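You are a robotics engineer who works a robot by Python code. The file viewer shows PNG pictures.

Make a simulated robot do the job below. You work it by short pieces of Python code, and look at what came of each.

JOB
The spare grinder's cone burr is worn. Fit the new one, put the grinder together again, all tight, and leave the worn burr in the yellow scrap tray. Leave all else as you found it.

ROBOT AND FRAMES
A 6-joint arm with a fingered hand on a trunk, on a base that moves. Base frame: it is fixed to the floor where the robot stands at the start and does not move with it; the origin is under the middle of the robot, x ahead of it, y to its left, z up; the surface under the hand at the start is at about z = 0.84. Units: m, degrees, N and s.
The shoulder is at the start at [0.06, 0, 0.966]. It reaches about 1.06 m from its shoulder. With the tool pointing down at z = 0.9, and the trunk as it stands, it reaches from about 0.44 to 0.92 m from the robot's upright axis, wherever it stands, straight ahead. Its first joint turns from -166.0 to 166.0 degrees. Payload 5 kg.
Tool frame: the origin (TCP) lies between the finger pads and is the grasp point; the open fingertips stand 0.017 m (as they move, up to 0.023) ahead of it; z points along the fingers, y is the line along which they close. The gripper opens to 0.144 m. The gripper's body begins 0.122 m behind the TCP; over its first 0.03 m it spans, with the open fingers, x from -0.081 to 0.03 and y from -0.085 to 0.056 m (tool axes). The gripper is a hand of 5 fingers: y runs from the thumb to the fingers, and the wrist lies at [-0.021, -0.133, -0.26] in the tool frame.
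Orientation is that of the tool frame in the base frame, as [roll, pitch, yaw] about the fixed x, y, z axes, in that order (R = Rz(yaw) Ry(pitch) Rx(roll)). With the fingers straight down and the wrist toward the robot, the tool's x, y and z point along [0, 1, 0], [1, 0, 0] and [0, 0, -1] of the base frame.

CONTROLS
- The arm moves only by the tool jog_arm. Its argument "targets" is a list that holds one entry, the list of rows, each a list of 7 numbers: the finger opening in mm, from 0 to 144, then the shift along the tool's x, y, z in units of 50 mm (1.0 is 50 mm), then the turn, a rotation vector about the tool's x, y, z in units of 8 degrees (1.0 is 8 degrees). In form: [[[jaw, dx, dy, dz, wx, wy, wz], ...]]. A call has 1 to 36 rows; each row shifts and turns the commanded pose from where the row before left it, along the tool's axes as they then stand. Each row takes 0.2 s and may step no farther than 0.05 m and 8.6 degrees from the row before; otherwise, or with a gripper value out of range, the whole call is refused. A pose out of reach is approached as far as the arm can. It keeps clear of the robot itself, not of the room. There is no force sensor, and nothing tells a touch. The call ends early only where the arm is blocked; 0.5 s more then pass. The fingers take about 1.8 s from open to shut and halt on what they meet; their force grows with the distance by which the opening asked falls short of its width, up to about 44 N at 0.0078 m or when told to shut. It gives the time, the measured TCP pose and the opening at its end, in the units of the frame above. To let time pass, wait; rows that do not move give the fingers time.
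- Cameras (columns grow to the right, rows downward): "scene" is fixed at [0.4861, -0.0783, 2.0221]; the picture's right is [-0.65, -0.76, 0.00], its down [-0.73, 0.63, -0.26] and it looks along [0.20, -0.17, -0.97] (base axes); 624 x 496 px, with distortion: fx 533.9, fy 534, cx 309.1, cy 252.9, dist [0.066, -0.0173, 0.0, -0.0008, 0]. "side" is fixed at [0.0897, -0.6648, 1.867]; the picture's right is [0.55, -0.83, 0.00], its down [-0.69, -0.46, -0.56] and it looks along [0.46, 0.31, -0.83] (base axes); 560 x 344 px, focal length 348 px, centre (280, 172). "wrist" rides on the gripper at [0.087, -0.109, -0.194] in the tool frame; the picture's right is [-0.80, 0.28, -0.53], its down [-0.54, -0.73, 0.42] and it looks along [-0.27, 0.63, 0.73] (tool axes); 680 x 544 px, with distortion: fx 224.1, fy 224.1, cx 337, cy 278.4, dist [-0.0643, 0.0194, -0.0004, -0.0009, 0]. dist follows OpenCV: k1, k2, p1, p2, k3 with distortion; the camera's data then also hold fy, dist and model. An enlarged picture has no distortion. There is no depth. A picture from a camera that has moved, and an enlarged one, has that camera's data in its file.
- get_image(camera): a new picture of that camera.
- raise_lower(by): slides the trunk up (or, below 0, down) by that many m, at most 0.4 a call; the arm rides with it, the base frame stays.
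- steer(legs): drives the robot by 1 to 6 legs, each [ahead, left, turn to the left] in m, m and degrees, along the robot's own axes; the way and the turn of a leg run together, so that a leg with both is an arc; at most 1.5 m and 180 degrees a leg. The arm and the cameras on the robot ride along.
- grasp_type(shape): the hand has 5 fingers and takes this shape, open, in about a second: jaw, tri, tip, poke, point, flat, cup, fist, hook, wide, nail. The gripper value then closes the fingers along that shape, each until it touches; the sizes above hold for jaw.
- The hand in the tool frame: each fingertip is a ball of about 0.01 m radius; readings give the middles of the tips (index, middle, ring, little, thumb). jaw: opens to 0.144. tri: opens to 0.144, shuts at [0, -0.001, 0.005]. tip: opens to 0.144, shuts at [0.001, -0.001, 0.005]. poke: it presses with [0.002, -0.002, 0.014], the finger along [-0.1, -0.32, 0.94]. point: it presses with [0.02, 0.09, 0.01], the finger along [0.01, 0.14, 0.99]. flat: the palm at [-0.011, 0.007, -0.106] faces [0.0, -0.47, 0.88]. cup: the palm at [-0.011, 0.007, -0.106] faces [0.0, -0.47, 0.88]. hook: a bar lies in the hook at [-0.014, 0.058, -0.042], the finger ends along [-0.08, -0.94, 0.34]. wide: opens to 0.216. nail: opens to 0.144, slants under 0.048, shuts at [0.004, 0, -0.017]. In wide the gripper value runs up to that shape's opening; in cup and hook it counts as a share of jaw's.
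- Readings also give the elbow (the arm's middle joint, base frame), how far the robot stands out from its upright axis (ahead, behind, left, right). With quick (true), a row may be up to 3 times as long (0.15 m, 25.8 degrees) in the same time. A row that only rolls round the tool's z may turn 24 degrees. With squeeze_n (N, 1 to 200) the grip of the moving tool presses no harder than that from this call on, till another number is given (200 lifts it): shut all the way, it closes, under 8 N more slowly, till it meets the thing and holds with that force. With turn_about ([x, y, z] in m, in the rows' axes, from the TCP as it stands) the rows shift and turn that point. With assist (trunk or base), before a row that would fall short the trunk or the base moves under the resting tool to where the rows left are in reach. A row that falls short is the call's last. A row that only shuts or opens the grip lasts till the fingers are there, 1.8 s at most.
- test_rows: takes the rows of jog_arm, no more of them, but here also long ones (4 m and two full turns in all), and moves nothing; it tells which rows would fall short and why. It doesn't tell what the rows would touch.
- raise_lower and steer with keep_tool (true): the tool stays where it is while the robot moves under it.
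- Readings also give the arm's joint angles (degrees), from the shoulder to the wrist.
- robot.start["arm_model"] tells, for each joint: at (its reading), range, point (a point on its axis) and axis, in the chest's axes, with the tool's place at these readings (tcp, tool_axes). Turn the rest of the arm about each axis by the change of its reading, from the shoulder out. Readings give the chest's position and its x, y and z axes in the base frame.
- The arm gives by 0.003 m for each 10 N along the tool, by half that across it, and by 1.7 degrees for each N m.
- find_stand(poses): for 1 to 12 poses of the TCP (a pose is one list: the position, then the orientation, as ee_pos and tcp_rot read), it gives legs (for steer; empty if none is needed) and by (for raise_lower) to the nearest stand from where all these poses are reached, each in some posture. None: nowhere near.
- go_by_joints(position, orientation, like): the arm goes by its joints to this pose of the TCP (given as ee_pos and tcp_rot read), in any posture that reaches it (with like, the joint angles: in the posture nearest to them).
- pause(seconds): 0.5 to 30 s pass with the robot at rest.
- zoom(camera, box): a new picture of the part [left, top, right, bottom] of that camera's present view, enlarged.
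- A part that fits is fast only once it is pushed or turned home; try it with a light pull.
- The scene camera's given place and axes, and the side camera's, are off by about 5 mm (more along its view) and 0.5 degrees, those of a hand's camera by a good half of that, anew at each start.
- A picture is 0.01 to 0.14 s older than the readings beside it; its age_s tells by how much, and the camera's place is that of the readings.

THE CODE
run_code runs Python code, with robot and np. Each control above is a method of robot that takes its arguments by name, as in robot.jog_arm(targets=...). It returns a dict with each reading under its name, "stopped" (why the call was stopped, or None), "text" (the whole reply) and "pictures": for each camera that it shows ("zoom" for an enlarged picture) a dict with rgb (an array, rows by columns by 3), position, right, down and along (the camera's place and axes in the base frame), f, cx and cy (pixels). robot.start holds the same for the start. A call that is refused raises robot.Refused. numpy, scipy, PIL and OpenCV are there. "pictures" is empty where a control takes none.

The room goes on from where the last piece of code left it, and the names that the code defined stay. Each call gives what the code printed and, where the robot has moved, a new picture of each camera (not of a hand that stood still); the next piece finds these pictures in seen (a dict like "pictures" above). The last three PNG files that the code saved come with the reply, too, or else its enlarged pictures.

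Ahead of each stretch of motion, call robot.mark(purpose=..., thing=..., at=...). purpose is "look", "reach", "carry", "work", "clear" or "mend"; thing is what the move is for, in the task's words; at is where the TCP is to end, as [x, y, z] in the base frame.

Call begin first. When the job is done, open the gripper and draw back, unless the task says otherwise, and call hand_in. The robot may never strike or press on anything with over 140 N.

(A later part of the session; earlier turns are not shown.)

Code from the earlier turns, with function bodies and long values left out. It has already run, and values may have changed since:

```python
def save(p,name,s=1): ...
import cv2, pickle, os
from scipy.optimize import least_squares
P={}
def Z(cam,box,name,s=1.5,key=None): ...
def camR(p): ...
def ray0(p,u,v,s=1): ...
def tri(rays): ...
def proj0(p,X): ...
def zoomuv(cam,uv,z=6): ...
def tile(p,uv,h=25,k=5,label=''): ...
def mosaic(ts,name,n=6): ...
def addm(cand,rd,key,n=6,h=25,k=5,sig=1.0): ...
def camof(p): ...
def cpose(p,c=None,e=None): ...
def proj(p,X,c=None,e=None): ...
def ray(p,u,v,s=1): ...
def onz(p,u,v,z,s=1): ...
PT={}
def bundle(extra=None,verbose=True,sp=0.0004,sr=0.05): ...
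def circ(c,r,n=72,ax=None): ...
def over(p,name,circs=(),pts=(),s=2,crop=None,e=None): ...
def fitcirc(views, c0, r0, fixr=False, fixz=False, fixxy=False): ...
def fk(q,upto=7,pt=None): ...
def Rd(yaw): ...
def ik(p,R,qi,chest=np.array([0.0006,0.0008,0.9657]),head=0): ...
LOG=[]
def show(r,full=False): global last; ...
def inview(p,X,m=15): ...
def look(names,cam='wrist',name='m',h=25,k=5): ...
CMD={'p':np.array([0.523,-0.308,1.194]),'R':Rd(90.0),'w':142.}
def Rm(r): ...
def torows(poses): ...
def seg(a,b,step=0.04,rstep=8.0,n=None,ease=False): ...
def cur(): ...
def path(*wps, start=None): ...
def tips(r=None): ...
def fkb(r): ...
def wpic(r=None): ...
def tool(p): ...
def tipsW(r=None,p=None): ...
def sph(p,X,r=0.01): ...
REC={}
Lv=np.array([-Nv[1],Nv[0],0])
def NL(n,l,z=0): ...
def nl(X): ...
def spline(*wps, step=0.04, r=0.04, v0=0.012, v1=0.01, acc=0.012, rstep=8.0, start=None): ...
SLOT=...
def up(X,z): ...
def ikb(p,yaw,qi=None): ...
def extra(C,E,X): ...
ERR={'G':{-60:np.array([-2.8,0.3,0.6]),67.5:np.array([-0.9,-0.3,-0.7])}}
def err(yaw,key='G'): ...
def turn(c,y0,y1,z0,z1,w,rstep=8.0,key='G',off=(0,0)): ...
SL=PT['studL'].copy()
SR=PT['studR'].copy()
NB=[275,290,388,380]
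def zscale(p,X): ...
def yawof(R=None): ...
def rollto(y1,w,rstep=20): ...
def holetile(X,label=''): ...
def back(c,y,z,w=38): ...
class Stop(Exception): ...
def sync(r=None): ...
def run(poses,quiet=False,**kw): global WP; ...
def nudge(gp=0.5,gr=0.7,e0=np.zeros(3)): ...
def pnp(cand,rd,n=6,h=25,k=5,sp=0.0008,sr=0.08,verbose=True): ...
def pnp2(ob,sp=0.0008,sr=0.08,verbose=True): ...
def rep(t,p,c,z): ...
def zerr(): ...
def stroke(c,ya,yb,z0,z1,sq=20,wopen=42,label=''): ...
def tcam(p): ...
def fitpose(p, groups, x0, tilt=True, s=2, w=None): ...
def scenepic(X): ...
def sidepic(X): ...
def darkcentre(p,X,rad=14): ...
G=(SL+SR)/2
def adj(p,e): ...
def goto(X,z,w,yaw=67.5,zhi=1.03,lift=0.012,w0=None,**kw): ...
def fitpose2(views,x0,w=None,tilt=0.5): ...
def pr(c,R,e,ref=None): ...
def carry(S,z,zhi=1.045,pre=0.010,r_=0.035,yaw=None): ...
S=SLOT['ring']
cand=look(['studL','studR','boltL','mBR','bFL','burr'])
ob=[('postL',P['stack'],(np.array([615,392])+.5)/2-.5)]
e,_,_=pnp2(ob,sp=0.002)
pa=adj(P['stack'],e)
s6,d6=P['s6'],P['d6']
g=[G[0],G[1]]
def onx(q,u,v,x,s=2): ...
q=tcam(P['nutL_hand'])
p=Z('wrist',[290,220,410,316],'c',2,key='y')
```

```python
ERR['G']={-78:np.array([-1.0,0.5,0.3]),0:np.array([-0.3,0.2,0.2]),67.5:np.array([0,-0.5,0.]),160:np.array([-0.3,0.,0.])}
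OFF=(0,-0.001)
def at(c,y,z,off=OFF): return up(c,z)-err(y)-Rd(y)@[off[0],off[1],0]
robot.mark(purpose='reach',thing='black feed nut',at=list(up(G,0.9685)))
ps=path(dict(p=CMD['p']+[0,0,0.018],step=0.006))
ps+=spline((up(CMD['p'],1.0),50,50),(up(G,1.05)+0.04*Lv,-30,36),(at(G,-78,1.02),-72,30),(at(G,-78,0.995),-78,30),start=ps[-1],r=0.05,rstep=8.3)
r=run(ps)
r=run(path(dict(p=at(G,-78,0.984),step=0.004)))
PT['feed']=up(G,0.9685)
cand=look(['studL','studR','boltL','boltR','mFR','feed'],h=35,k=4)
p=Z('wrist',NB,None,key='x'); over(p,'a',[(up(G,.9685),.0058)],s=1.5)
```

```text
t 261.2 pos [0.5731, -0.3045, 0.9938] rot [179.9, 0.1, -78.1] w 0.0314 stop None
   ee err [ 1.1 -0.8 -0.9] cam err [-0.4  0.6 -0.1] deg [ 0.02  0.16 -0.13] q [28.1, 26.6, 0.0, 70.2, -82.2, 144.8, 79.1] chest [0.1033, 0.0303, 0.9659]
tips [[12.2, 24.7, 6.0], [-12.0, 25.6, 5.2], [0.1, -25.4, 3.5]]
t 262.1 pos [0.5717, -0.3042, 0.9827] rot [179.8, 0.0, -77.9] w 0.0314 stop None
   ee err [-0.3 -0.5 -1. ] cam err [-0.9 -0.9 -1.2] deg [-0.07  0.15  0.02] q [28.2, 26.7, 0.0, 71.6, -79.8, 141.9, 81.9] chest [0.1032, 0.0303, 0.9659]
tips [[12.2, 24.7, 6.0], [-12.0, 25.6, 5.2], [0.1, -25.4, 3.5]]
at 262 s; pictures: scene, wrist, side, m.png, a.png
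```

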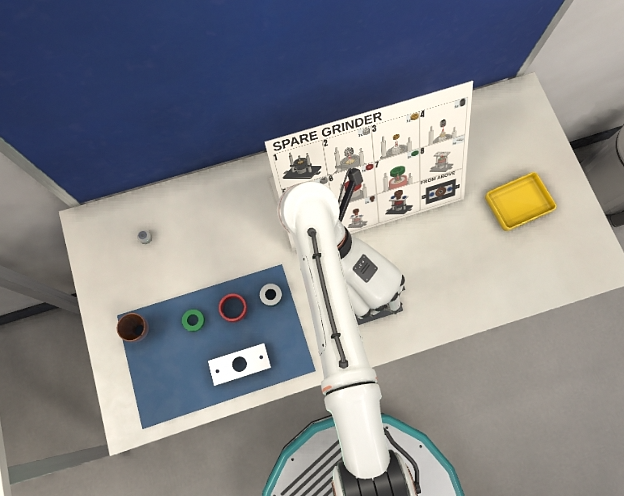

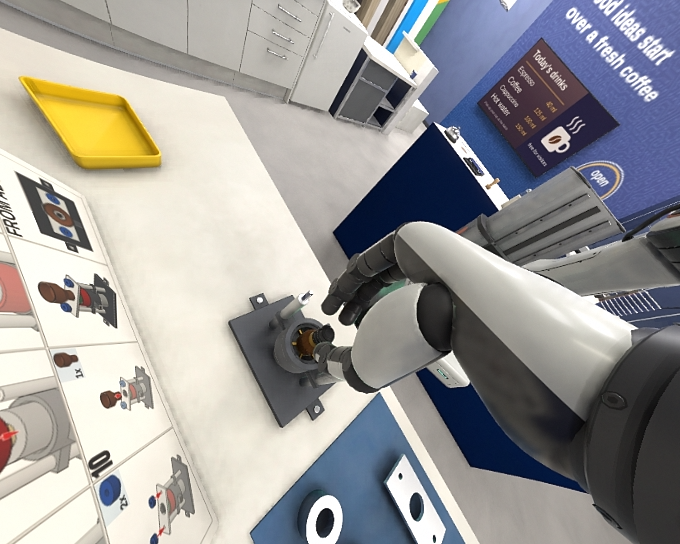

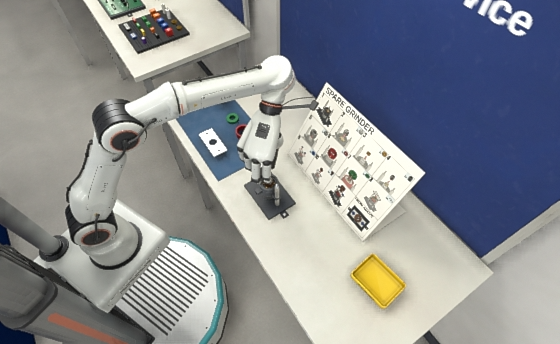

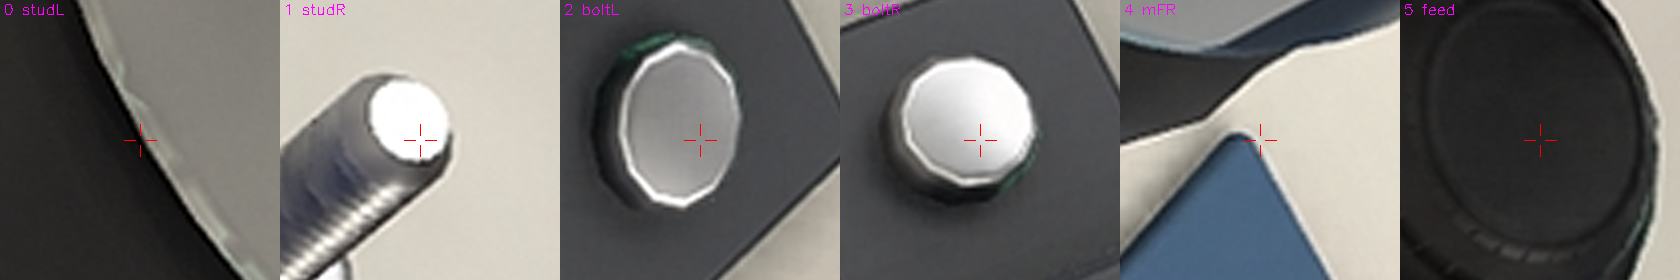

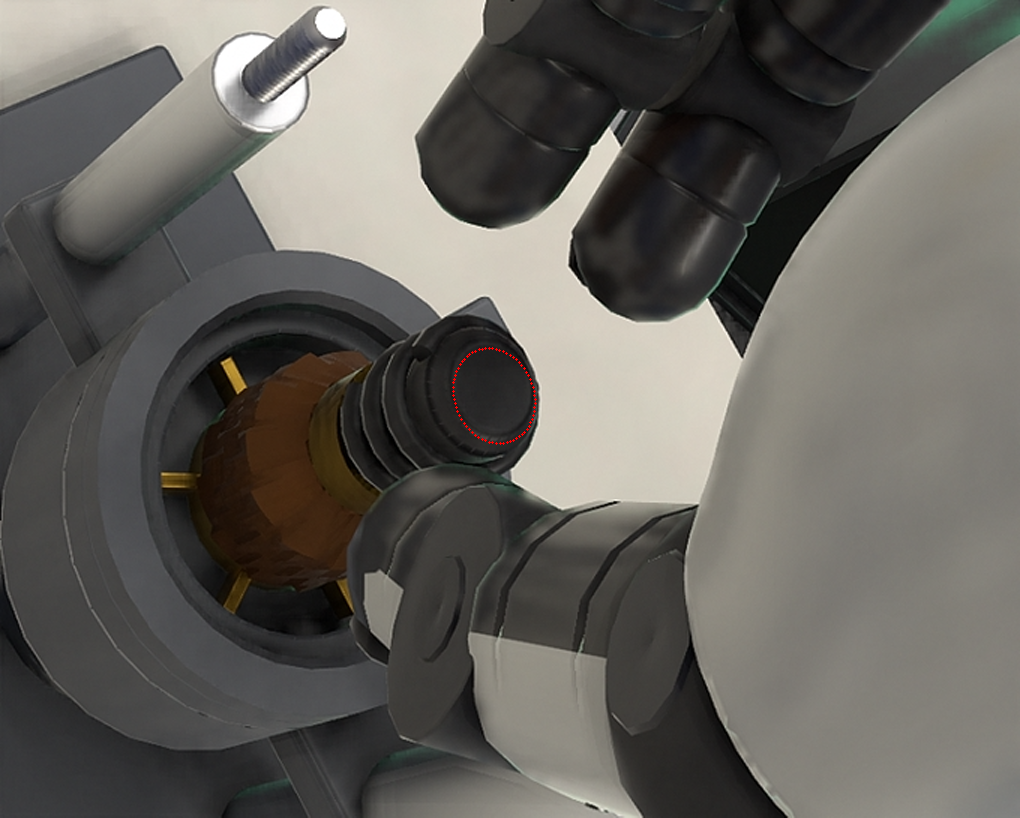

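```python
e,tp,tR=pnp(cand,[None,(409,121),(680,124),(967,121),(1241,124),(1530,115)],h=35,k=4)
ERR['G'][-78]=np.array([(tp-CMD['p'])[0]*1000,(tp-CMD['p'])[1]*1000,-0.6])
r=run(path(dict(p=at(G,-78,0.9685),w=27,step=0.005)))
r=run(path(dict(w=0,n=1)),squeeze_n=20)
p=Z('wrist',NB,None,key='f0'); i0=over(p,None,[(up(G,.9685),.0058)],s=1)
robot.mark(purpose='work',thing='black feed nut (unscrew)',at=list(up(G,0.969)))
r=run(turn(G,-78,5,0.9685,0.9688,0,6,off=OFF))
p=Z('wrist',NB,None,key='f1'); mosaic([i0,over(p,None,[(up(G,.9685),.0058)],s=1)],'m.png',2)
p=Z('side',[235,150,305,200],'b',2,key='x')
```

```text
pnp res 1.4 e [ 0.51  0.33 -0.22] [0.19 0.03 0.  ] tool [ 0.5715 -0.3035  0.9825] err [-0.48  0.11 -1.17] [0.12 0.19 0.02]
t 263.1 pos [0.5724, -0.3034, 0.9659] rot [179.9, 0.0, -77.9] w 0.0263 stop None
   ee err [ 1.  -0.1 -3.2] cam err [ 0.8  2.3 -2.8] deg [0.14 0.12 0.12] q [28.1, 26.8, 0.0, 73.5, -76.7, 138.3, 85.6] chest [0.1032, 0.0303, 0.9659]
tips [[12.4, 24.4, 6.2], [-12.2, 22.2, 5.9], [-0.1, -24.6, 3.8]]
t 264.6 pos [0.5739, -0.3033, 0.9672] rot [179.9, 0.0, -77.9] w 0.0094 stop None
   ee err [ 2.5 -0.  -1.9] cam err [ 0.7  1.5 -2.3] deg [0.14 0.19 0.1 ] q [28.0, 26.9, 0.0, 73.5, -76.7, 138.2, 85.7] chest [0.1035, 0.0302, 0.9658]
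tips [[13.7, 13.3, 5.7], [-13.1, 13.6, 5.0], [-0.5, -17.0, 3.9]]
t 267.8 pos [0.5704, -0.3024, 0.9678] rot [179.3, 0.8, 5.0] w 0.0089 stop None
   ee err [-1.9  1.7 -0.8] cam err [-2.3  1.8 -1.3] deg [-0.84  0.54  0.09] q [27.8, -2.2, 0.0, 110.9, -56.7, 65.7, 57.1] chest [0.1027, 0.0304, 0.9664]
tips [[12.9, 14.1, 5.8], [-12.7, 11.0, 4.1], [3.9, -18.4, 4.1]]
at 268 s; pictures: scene, wrist, side, m.png, b.png
```

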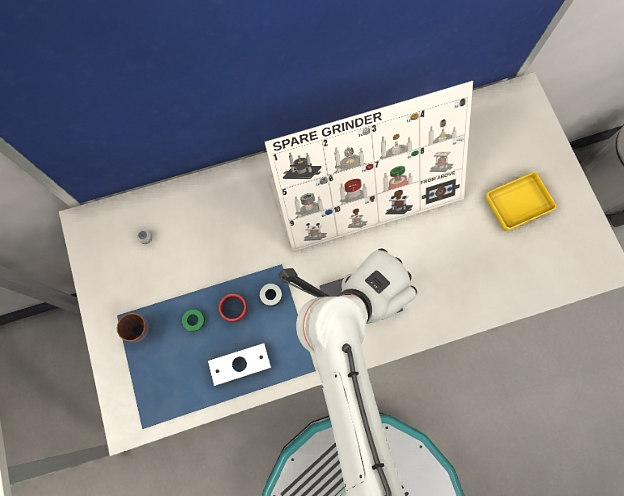

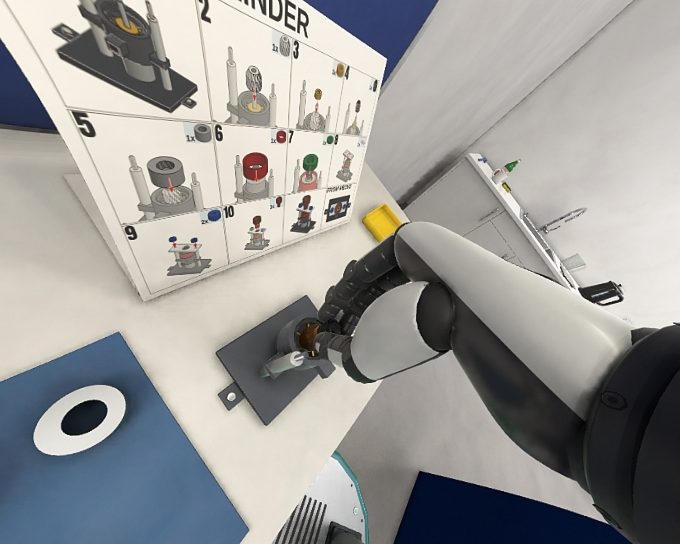

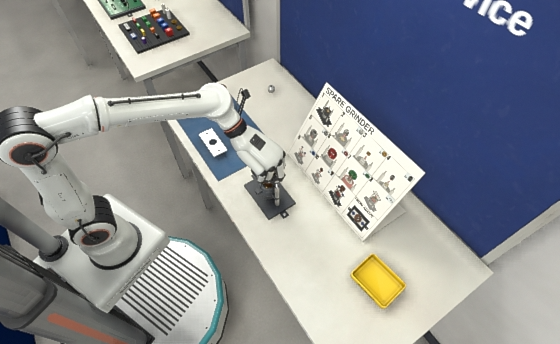

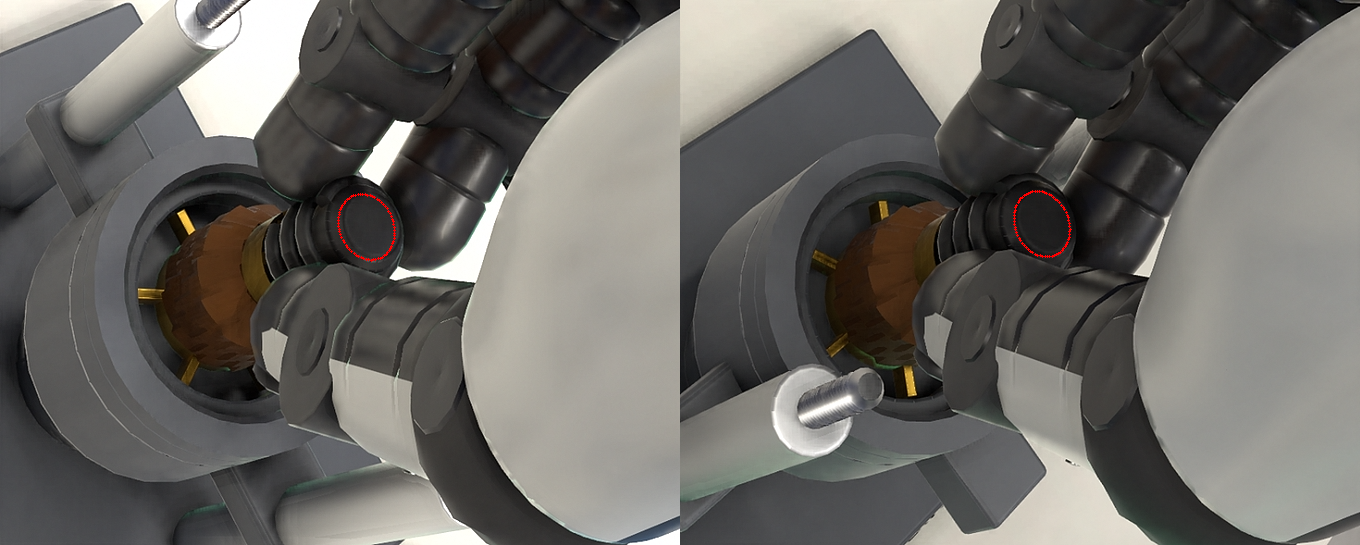

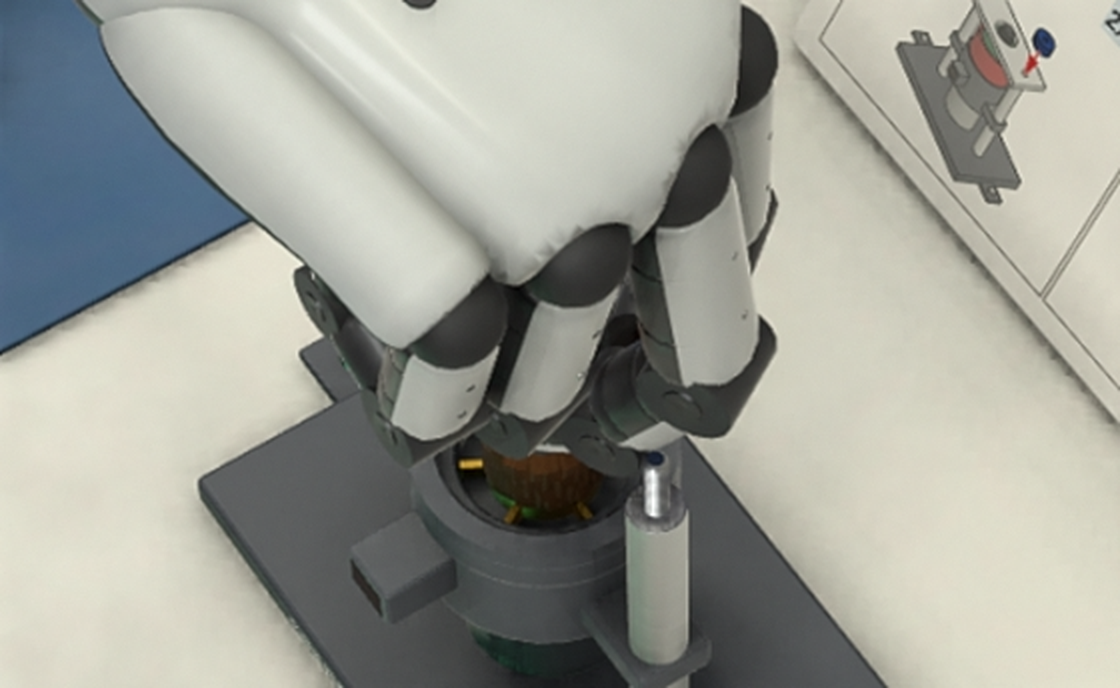

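```python
ERR['G'][-78]=np.array([0.4,0.8,-2.4]); ERR['G'][0]=np.array([-0.2,0.3,-0.8])
r=run(turn(G,5,110,0.9695,0.970,0,8,off=OFF))
p=Z('wrist',NB,None,key='f2'); i0=over(p,None,[(up(G,.969),.0058)],s=1)
r=run(turn(G,110,157.5,0.970,0.9705,0,6,off=OFF))
p=Z('wrist',NB,None,key='f3'); mosaic([i0,over(p,None,[(up(G,.969),.0058)],s=1)],'m.png',2)
p=Z('side',[235,150,305,200],'b',2,key='x'); p=Z('scene',[320,250,414,330],'c',1.5,key='x')
```

```text
t 271.1 pos [0.5725, -0.3036, 0.968] rot [-179.9, 0.5, 110.4] w 0.0085 stop None
   ee err [-0.5 -1.3 -2. ] cam err [-1.2 -1.2 -3. ] deg [-0.53 -0.22  0.44] q [53.9, 8.0, 0.0, 98.8, 16.4, 79.0, -110.6] chest [0.1027, 0.0297, 0.9665]
tips [[12.1, 13.3, 5.1], [-12.2, 11.9, 4.3], [0.0, -16.2, 3.6]]
t 273.0 pos [0.573, -0.3039, 0.9685] rot [179.9, 0.6, 157.7] w 0.0088 stop None
   ee err [ 0.4 -1.9 -2. ] cam err [ 1.  -2.5 -2.1] deg [-0.14 -0.67  0.21] q [51.1, 25.3, 0.0, 75.6, -8.5, 120.1, -161.0] chest [0.1027, 0.0294, 0.9666]
tips [[11.6, 13.4, 6.1], [-13.4, 11.2, 4.1], [1.3, -17.9, 3.8]]
at 273 s; pictures: scene, wrist, side, m.png, b.png, c.png
```

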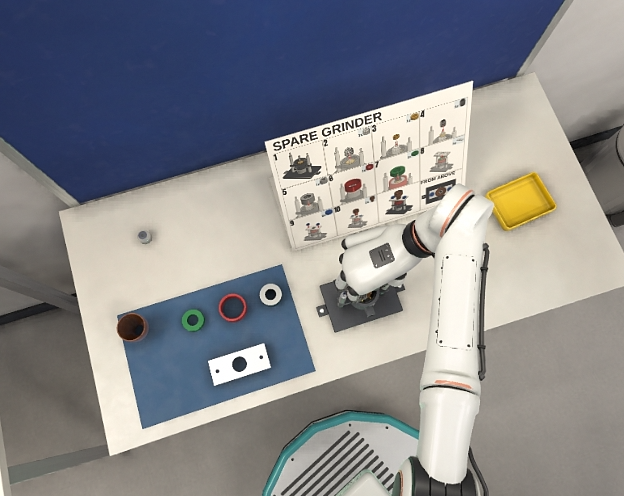

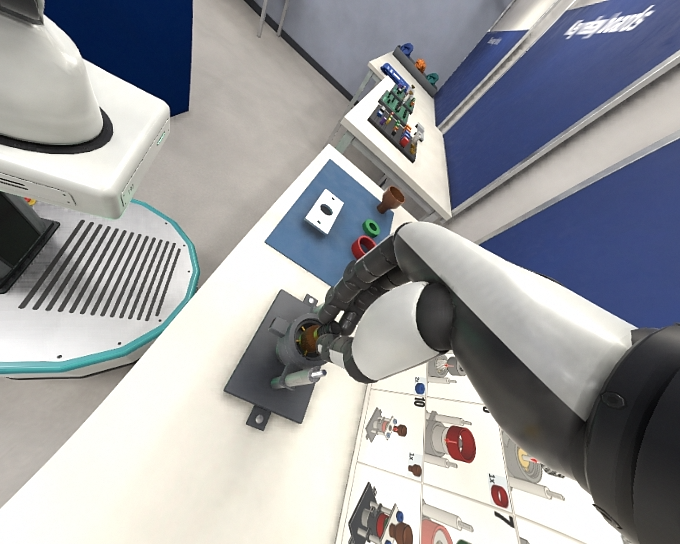

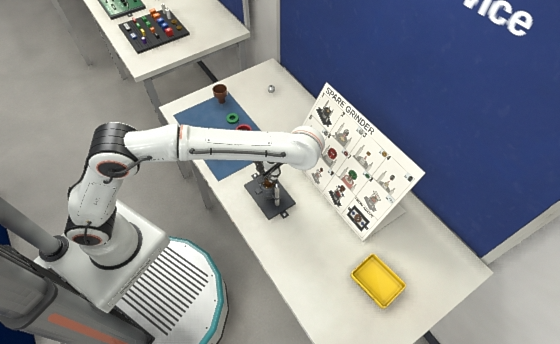

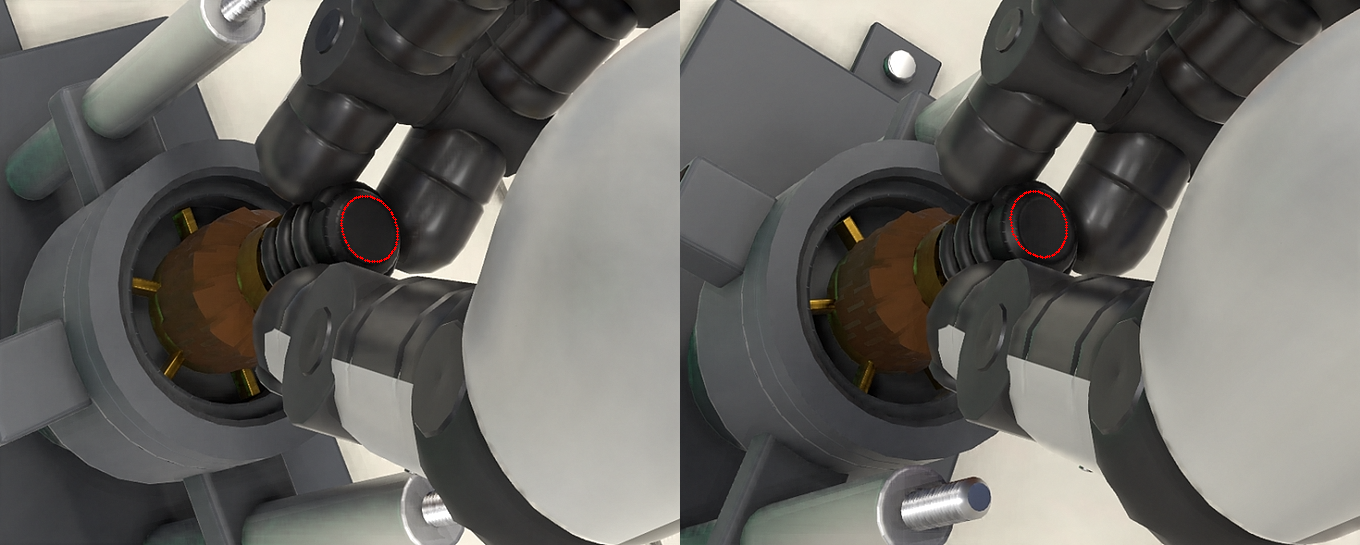

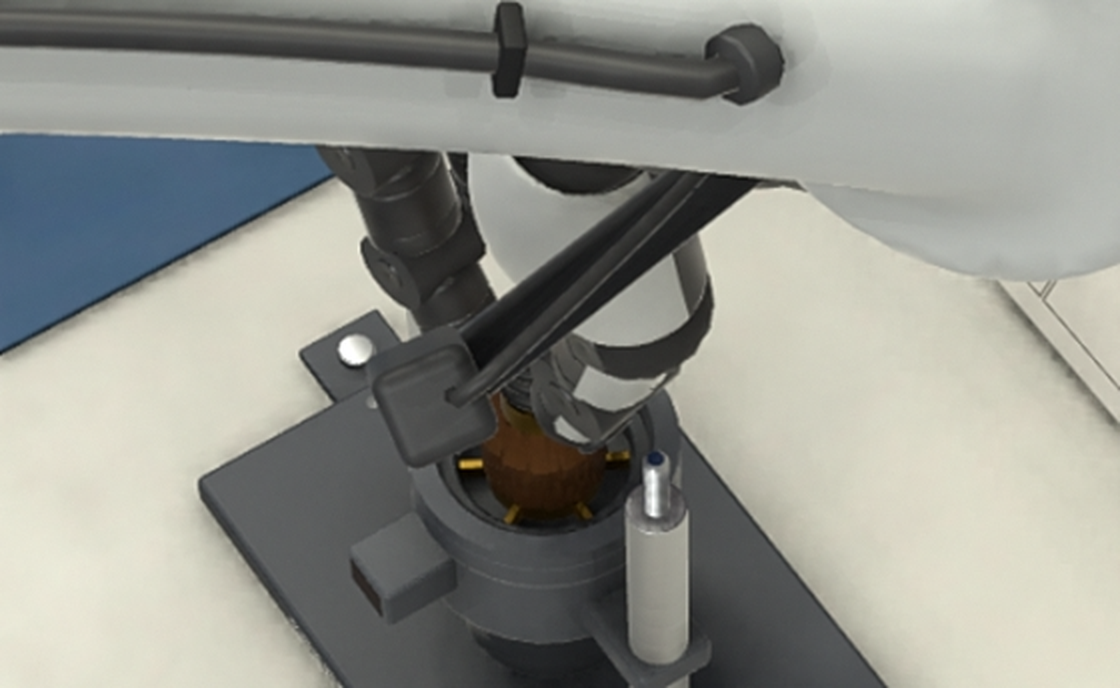

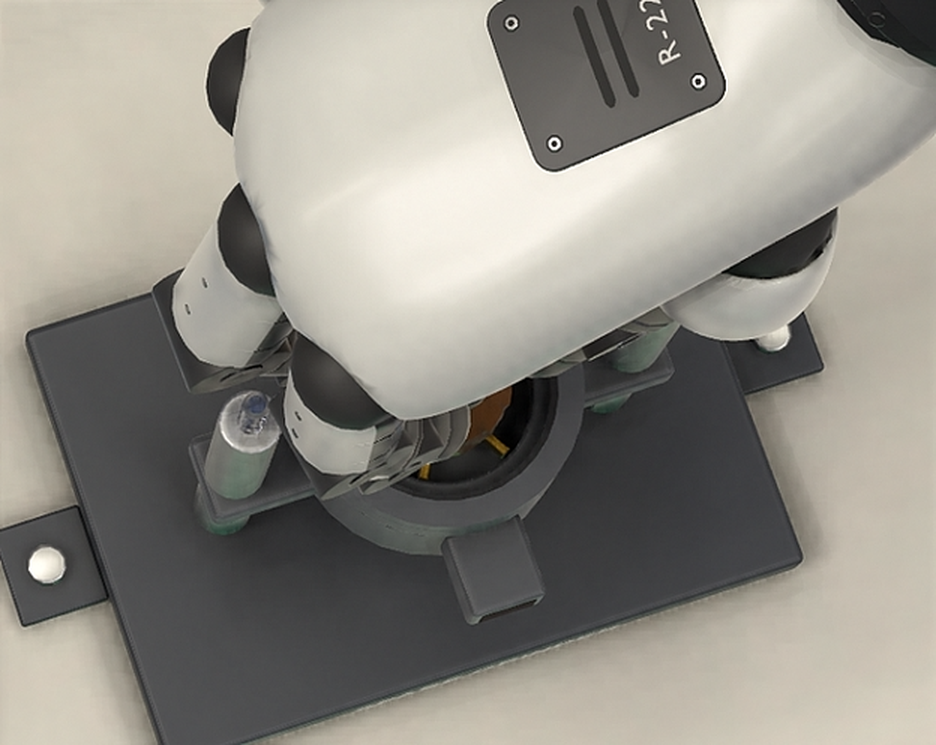

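```python
def fback(y1,z,w1=22,w2=27,zl=0.012,c=None):
    c=G if c is None else c; y0=yawof(); sg=np.sign(y1-y0)
    ps=[(at(c,y0,z),Rd(y0),0),(at(c,y0,z),Rd(y0),w1),(at(c,y0,z+zl*0.5),Rd(y0),w1),(at(c,y0+sg*4,z+zl),Rd(y0+sg*4),w2)]
    return ps
def fb_unscrew(z):
    ps=fback(-78,z)
    ps+=turn(G,yawof()-4,-58,z+0.012,z+0.012,27,8.4,off=OFF)+turn(G,-58,-78,z+0.012,z+0.003,27,7,off=OFF)+[(at(G,-78,z),Rd(-78),27)]
    return run(ps)
r=fb_unscrew(0.9700)
p=Z('wrist',NB,None,key='f4')
def ftile(p,lab): 
    t=tile(p,proj(p,up(G,0.955)),90,3,lab).astype(float); return (255*(t/255)**0.6).astype('uint8')
mosaic([ftile(P['f0'],'0'),ftile(p,'1')],'m.png',2)
```

```text
t 280.9 pos [0.5712, -0.3033, 0.9732] rot [179.7, 0.0, -77.6] w 0.0281 stop None
   ee err [0.6 0.7 0.8] cam err [-0.5  1.1 -1.4] deg [0.03 0.4  0.39] q [28.0, 26.7, 0.0, 73.3, -77.8, 139.1, 84.4] chest [0.1032, 0.03, 0.9666]
tips [[12.8, 22.5, 5.9], [-12.5, 24.3, 4.8], [-0.2, -24.4, 3.0]]
at 281 s; pictures: scene, wrist, side, m.png
```

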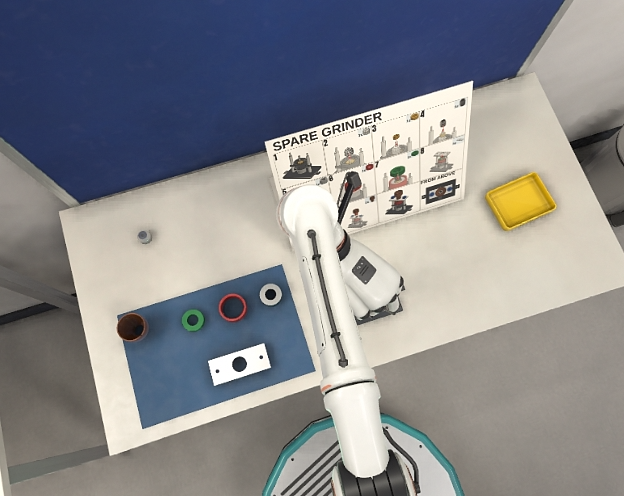

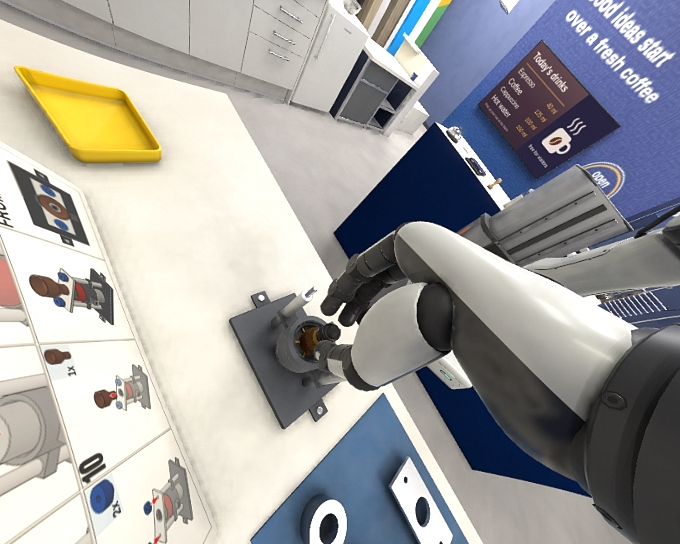

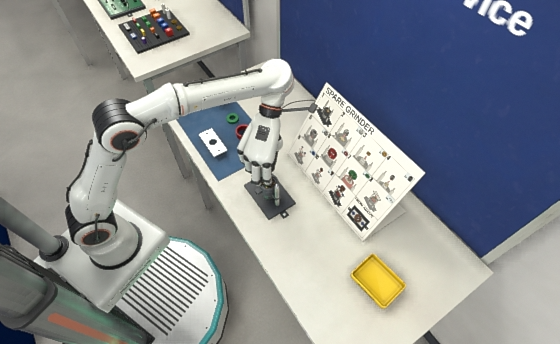

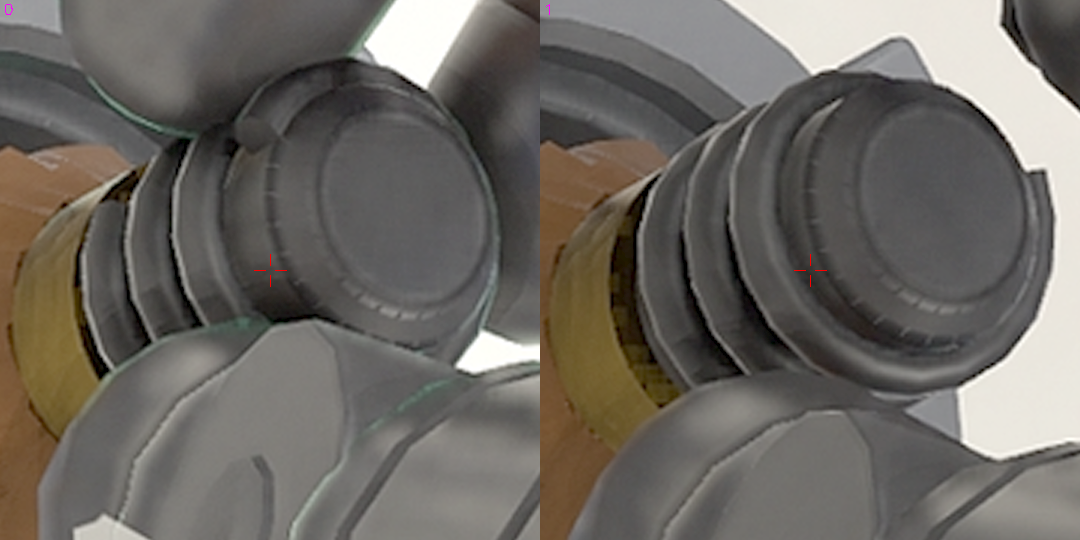

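```python
ERR['G'][-78]=np.array([0.2,0.8,-0.8]); ERR['G'][0]=np.array([-0.2,0.3,-0.5]); ERR['G'][160]=np.array([0,-0.8,-0.3])
ts=[]
def fstroke(z,pull):
    ps=[(at(G,-78,z),Rd(-78),27),(at(G,-78,z),Rd(-78),0)]+turn(G,-78,100,z,z+0.0012,0,8.4,off=OFF)+turn(G,100,157.5,z+0.0012,z+pull,0,8.4,off=OFF)
    r=run(ps,squeeze_n=20); p=Z('wrist',NB,None,key='x'); print('zerr',zerr()); return p
p=fstroke(0.970,0.004); ts.append(ftile(p,'2'))
if zerr()<-0.0015:
    r=fb_unscrew(0.9708)
    p=fstroke(0.9708,0.0045); ts.append(ftile(p,'3'))
mosaic([ftile(P['f3'],'1')]+ts,'m.png',3)
```

```text
t 288.7 pos [0.5707, -0.301, 0.9728] rot [179.9, 0.5, 157.4] w 0.0086 stop None
   ee err [-1.6  0.2 -1.5] cam err [-0.7  1.8 -0.6] deg [-0.05 -0.44  0.06] q [50.9, 24.7, 0.0, 76.0, -8.6, 120.1, -160.5] chest [0.1027, 0.0296, 0.9666]
tips [[12.5, 8.4, 6.0], [-12.9, 11.8, 4.6], [-1.5, -18.0, 2.1]]
zerr -0.0007588107557301898
at 289 s; pictures: scene, wrist, side, m.png
```

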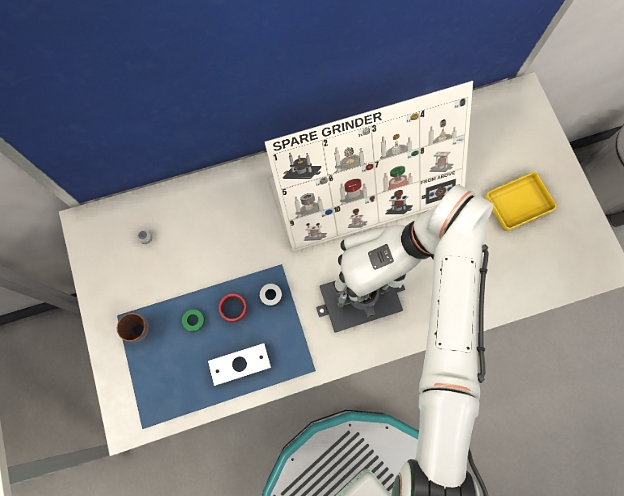

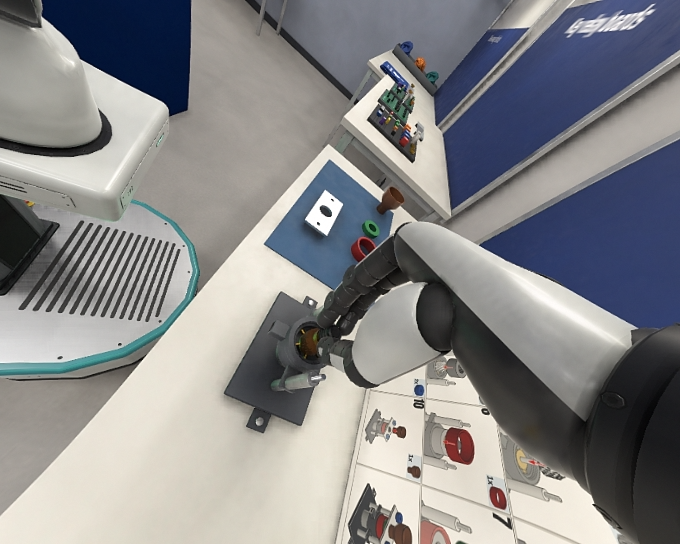

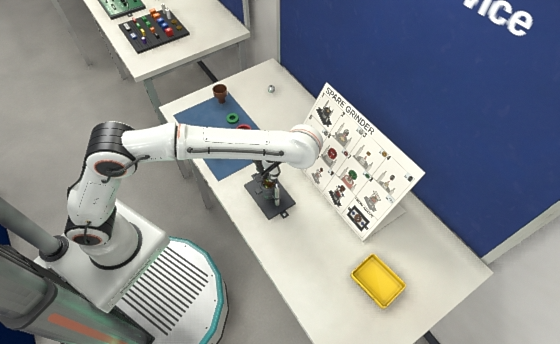

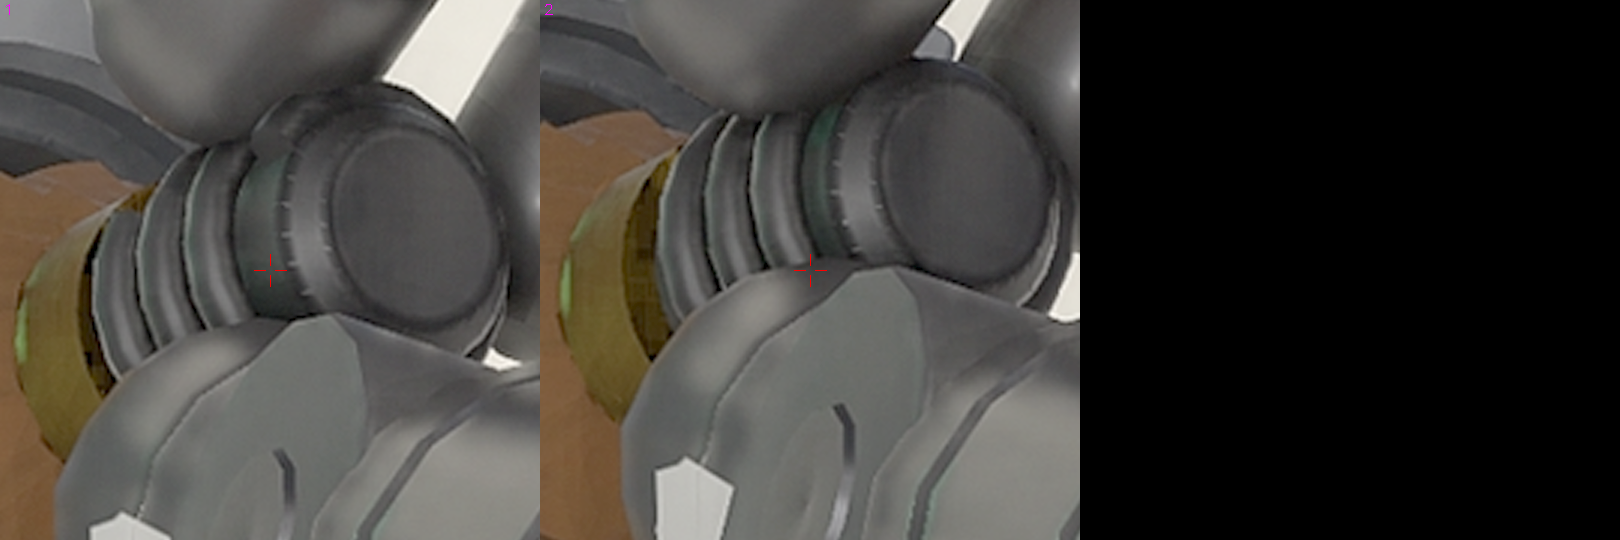

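```python
def solvez(p,uv,ref,uvref,xy):
    # height of a point on the vertical through xy, with the picture shifted so that ref falls on uvref
    sh=np.array(uvref)-proj(p,ref); f=lambda z: proj(p,[xy[0],xy[1],z[0]])+sh-uv
    s=least_squares(f,[0.96]); return s.x[0],s.fun
p=Z('wrist',NB,None,key='x')
ts=[]
for q in [P['f3'],p]:
    for X in [SR,up(G,0.969)]:
        t=tile(q,proj(q,X),45,5).astype(float); ts.append((255*(t/255)**0.5).astype('uint8'))
mosaic(ts,'m.png',4)
```

```text
at 289 s; pictures: m.png
```

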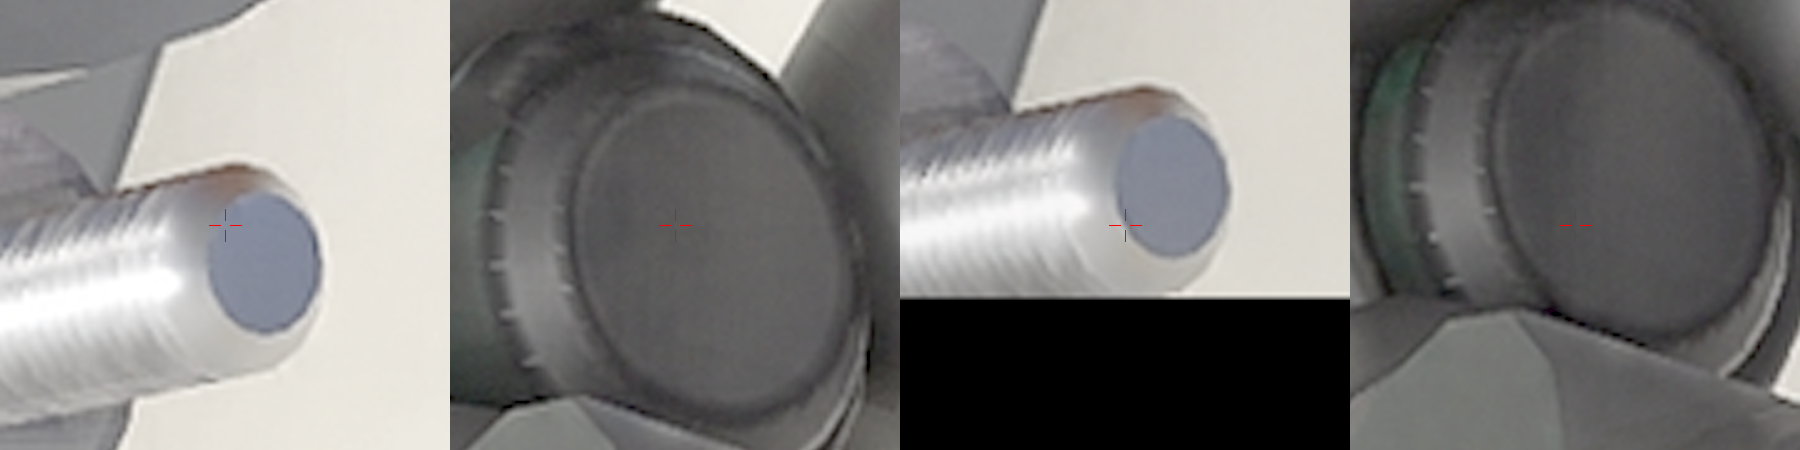

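```python
def ftiles(p,z):
    ts=[]
    for X in [SR,up(G,z)]:
        t=tile(p,proj(p,X),45,5).astype(float); ts.append((255*(t/255)**0.5).astype('uint8'))
    return ts
NB2=[275,300,388,390]
r=fb_unscrew(0.9705)
fstroke(0.9705,0.0035); p=Z('wrist',NB2,None,key='x')
mosaic(ftiles(p,0.969)+[cv2.resize(over(p,None,s=1),(562,450))[:,56:506]],'m.png',3)
```

```text
t 296.8 pos [0.5716, -0.3049, 0.9697] rot [-179.8, 0.0, -77.7] w 0.0281 stop None
   ee err [ 0.8 -0.9 -1.6] cam err [ 1.6  0.4 -1.8] deg [ 0.04 -0.06  0.24] q [28.2, 26.6, 0.0, 73.5, -76.6, 138.1, 85.4] chest [0.1032, 0.03, 0.9666]
tips [[11.9, 23.4, 5.1], [-13.1, 24.4, 4.8], [-0.6, -24.2, 4.9]]
t 304.5 pos [0.5724, -0.302, 0.9723] rot [-180.0, 0.5, 157.7] w 0.01 stop None
   ee err [ 0.1 -0.8 -2. ] cam err [ 0.8 -0.4 -2.1] deg [-0.23 -0.52  0.24] q [51.0, 24.9, 0.0, 75.6, -8.7, 120.4, -160.8] chest [0.1029, 0.0294, 0.9665]
tips [[13.0, 9.3, 4.9], [-11.6, 12.3, 5.3], [0.5, -18.5, 4.8]]
zerr -0.0017711597469165967
at 304 s; pictures: scene, wrist, side, m.png
```

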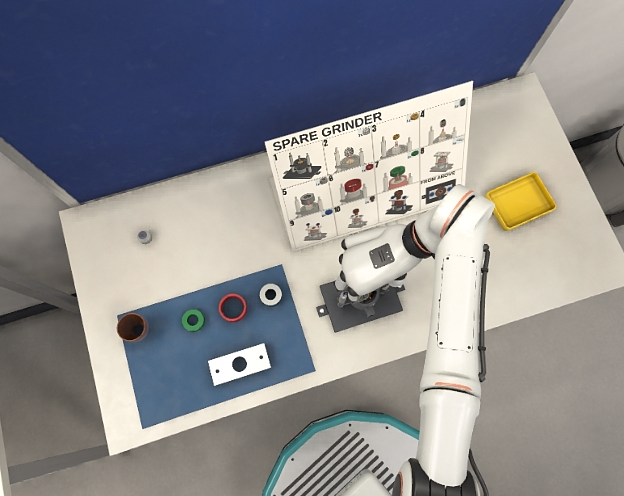

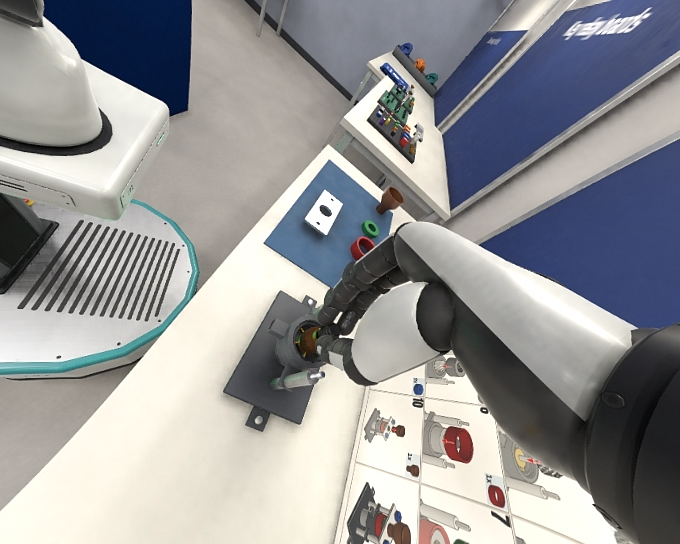

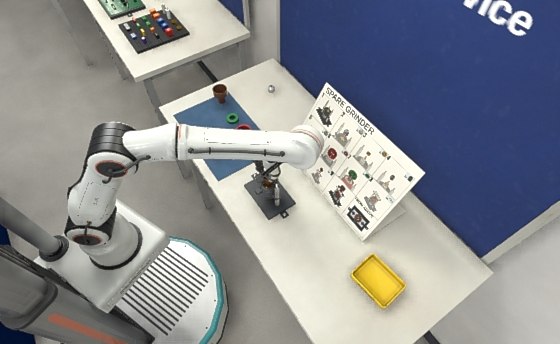

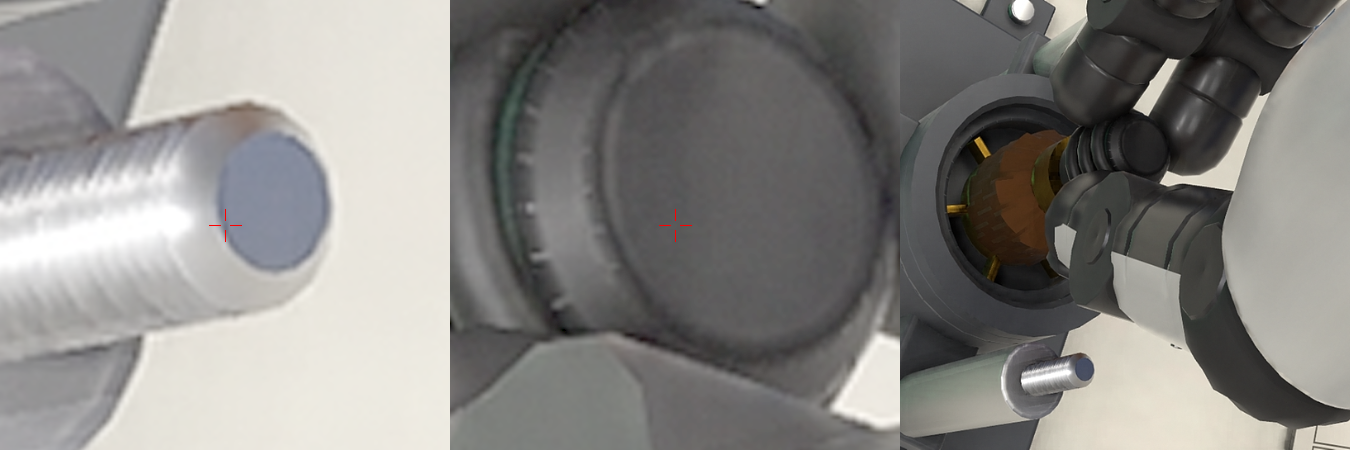

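```python
r=fb_unscrew(0.9712)
fstroke(0.9712,0.004); p=Z('wrist',NB2,None,key='x')
mosaic(ftiles(p,0.969)+[cv2.resize(over(p,None,s=1),(562,450))[:,56:506]],'m.png',3)
```

```text
t 312.5 pos [0.5725, -0.3025, 0.9724] rot [179.9, 0.1, -77.6] w 0.0248 stop None
   ee err [1.7 1.5 0.4] cam err [ 1.4  1.7 -0.1] deg [0.14 0.38 0.37] q [28.1, 26.8, 0.0, 72.9, -77.8, 139.4, 84.2] chest [0.1031, 0.029, 0.9659]
tips [[13.7, 23.0, 5.9], [-12.6, 24.5, 6.5], [-0.1, -24.7, 4.7]]
t 319.4 pos [0.5713, -0.3049, 0.9738] rot [-179.6, 0.3, 157.8] w 0.0083 stop None
   ee err [-1.  -3.7 -1.7] cam err [ 0.9 -2.3 -3. ] deg [-0.39 -0.18  0.32] q [50.9, 25.1, 0.0, 75.2, -9.3, 120.8, -160.8] chest [0.1022, 0.0283, 0.9661]
tips [[12.2, 12.9, 5.2], [-13.0, 12.4, 5.2], [-0.2, -17.2, 4.4]]
zerr -0.0020424634034198934
at 319 s; pictures: scene, wrist, side, m.png
```

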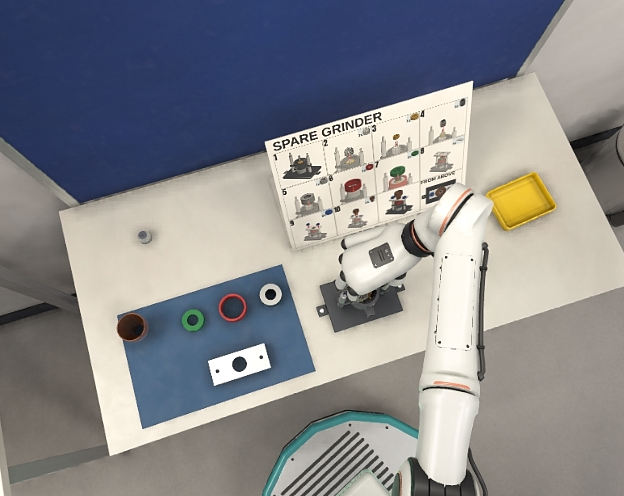

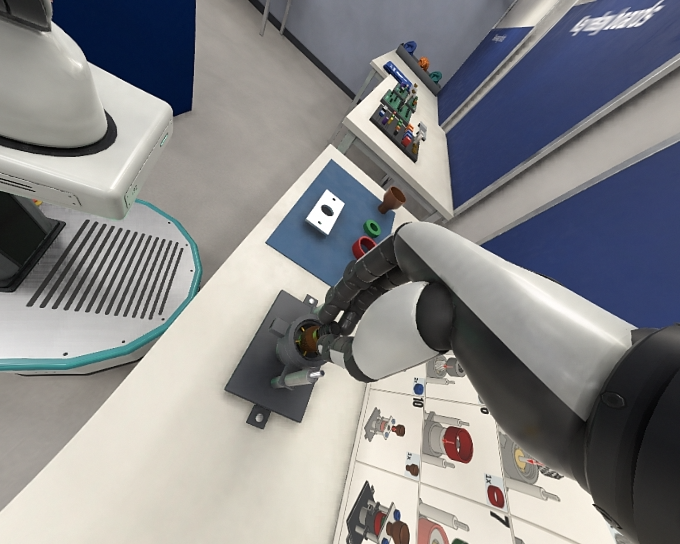

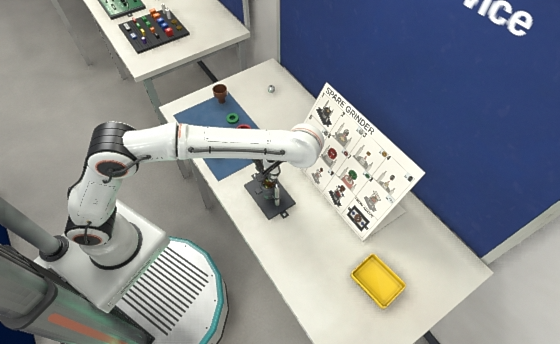

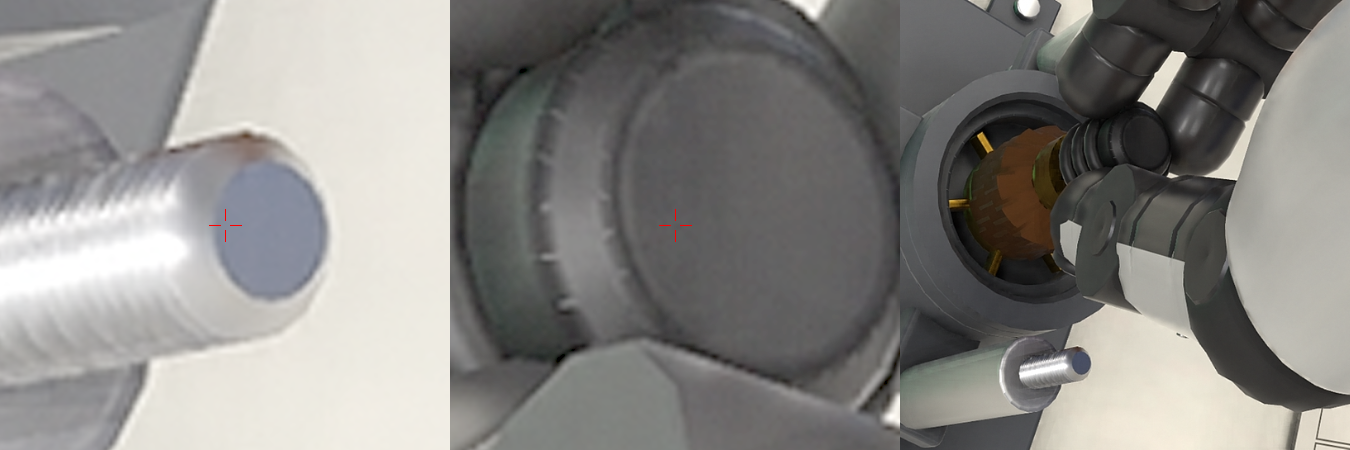

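```python
print([l['robot x, y, heading'] for l in LOG[-10:]])
def fb_unscrew(z,zl=0.014):
    ps=fback(-78,z,zl=zl)
    ps+=turn(G,yawof()-4,-58,z+zl,z+zl,27,8.4,off=OFF)+turn(G,-58,-78,z+zl,z+0.003,27,7,off=OFF)+[(at(G,-78,z),Rd(-78),27)]
    return run(ps)
r=fb_unscrew(0.9718)
fstroke(0.9718,0.005); p=Z('wrist',NB2,None,key='x')
mosaic(ftiles(p,0.969)+[cv2.resize(over(p,None,s=1),(562,450))[:,56:506]],'m.png',3)
```

```text
[[0.1025, 0.031, 0.1], [0.1024, 0.0311, 0.1], [0.1025, 0.031, 0.1], [0.1024, 0.031, 0.1], [0.1025, 0.031, 0.1], [0.1024, 0.031, 0.1], [0.1025, 0.031, 0.1], [0.1025, 0.031, 0.1], [0.1025, 0.031, 0.1], [0.1025, 0.031, 0.1]]
t 327.2 pos [0.573, -0.3051, 0.9726] rot [179.9, -0.1, -77.6] w 0.028 stop None
   ee err [ 2.2 -1.1  0. ] cam err [ 1.4  1.3 -0.6] deg [-0.1   0.2   0.58] q [27.9, 26.7, 0.0, 73.0, -77.9, 139.3, 84.2] chest [0.1032, 0.0291, 0.965]
tips [[11.5, 22.9, 5.7], [-11.6, 24.0, 6.2], [0.7, -24.8, 4.1]]
t 334.4 pos [0.5733, -0.3023, 0.9773] rot [-179.6, 0.5, 157.6] w 0.0097 stop None
   ee err [ 1.  -1.1  0.2] cam err [ 1.7 -1.9 -0.5] deg [-0.53 -0.47  0.22] q [50.7, 24.9, 0.0, 74.8, -9.3, 121.0, -160.7] chest [0.1024, 0.0285, 0.9668]
tips [[12.6, 12.5, 4.7], [-13.4, 12.0, 5.9], [0.2, -15.5, 3.1]]
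zerr 0.00015060527448913357
at 334 s; pictures: scene, wrist, side, m.png
```

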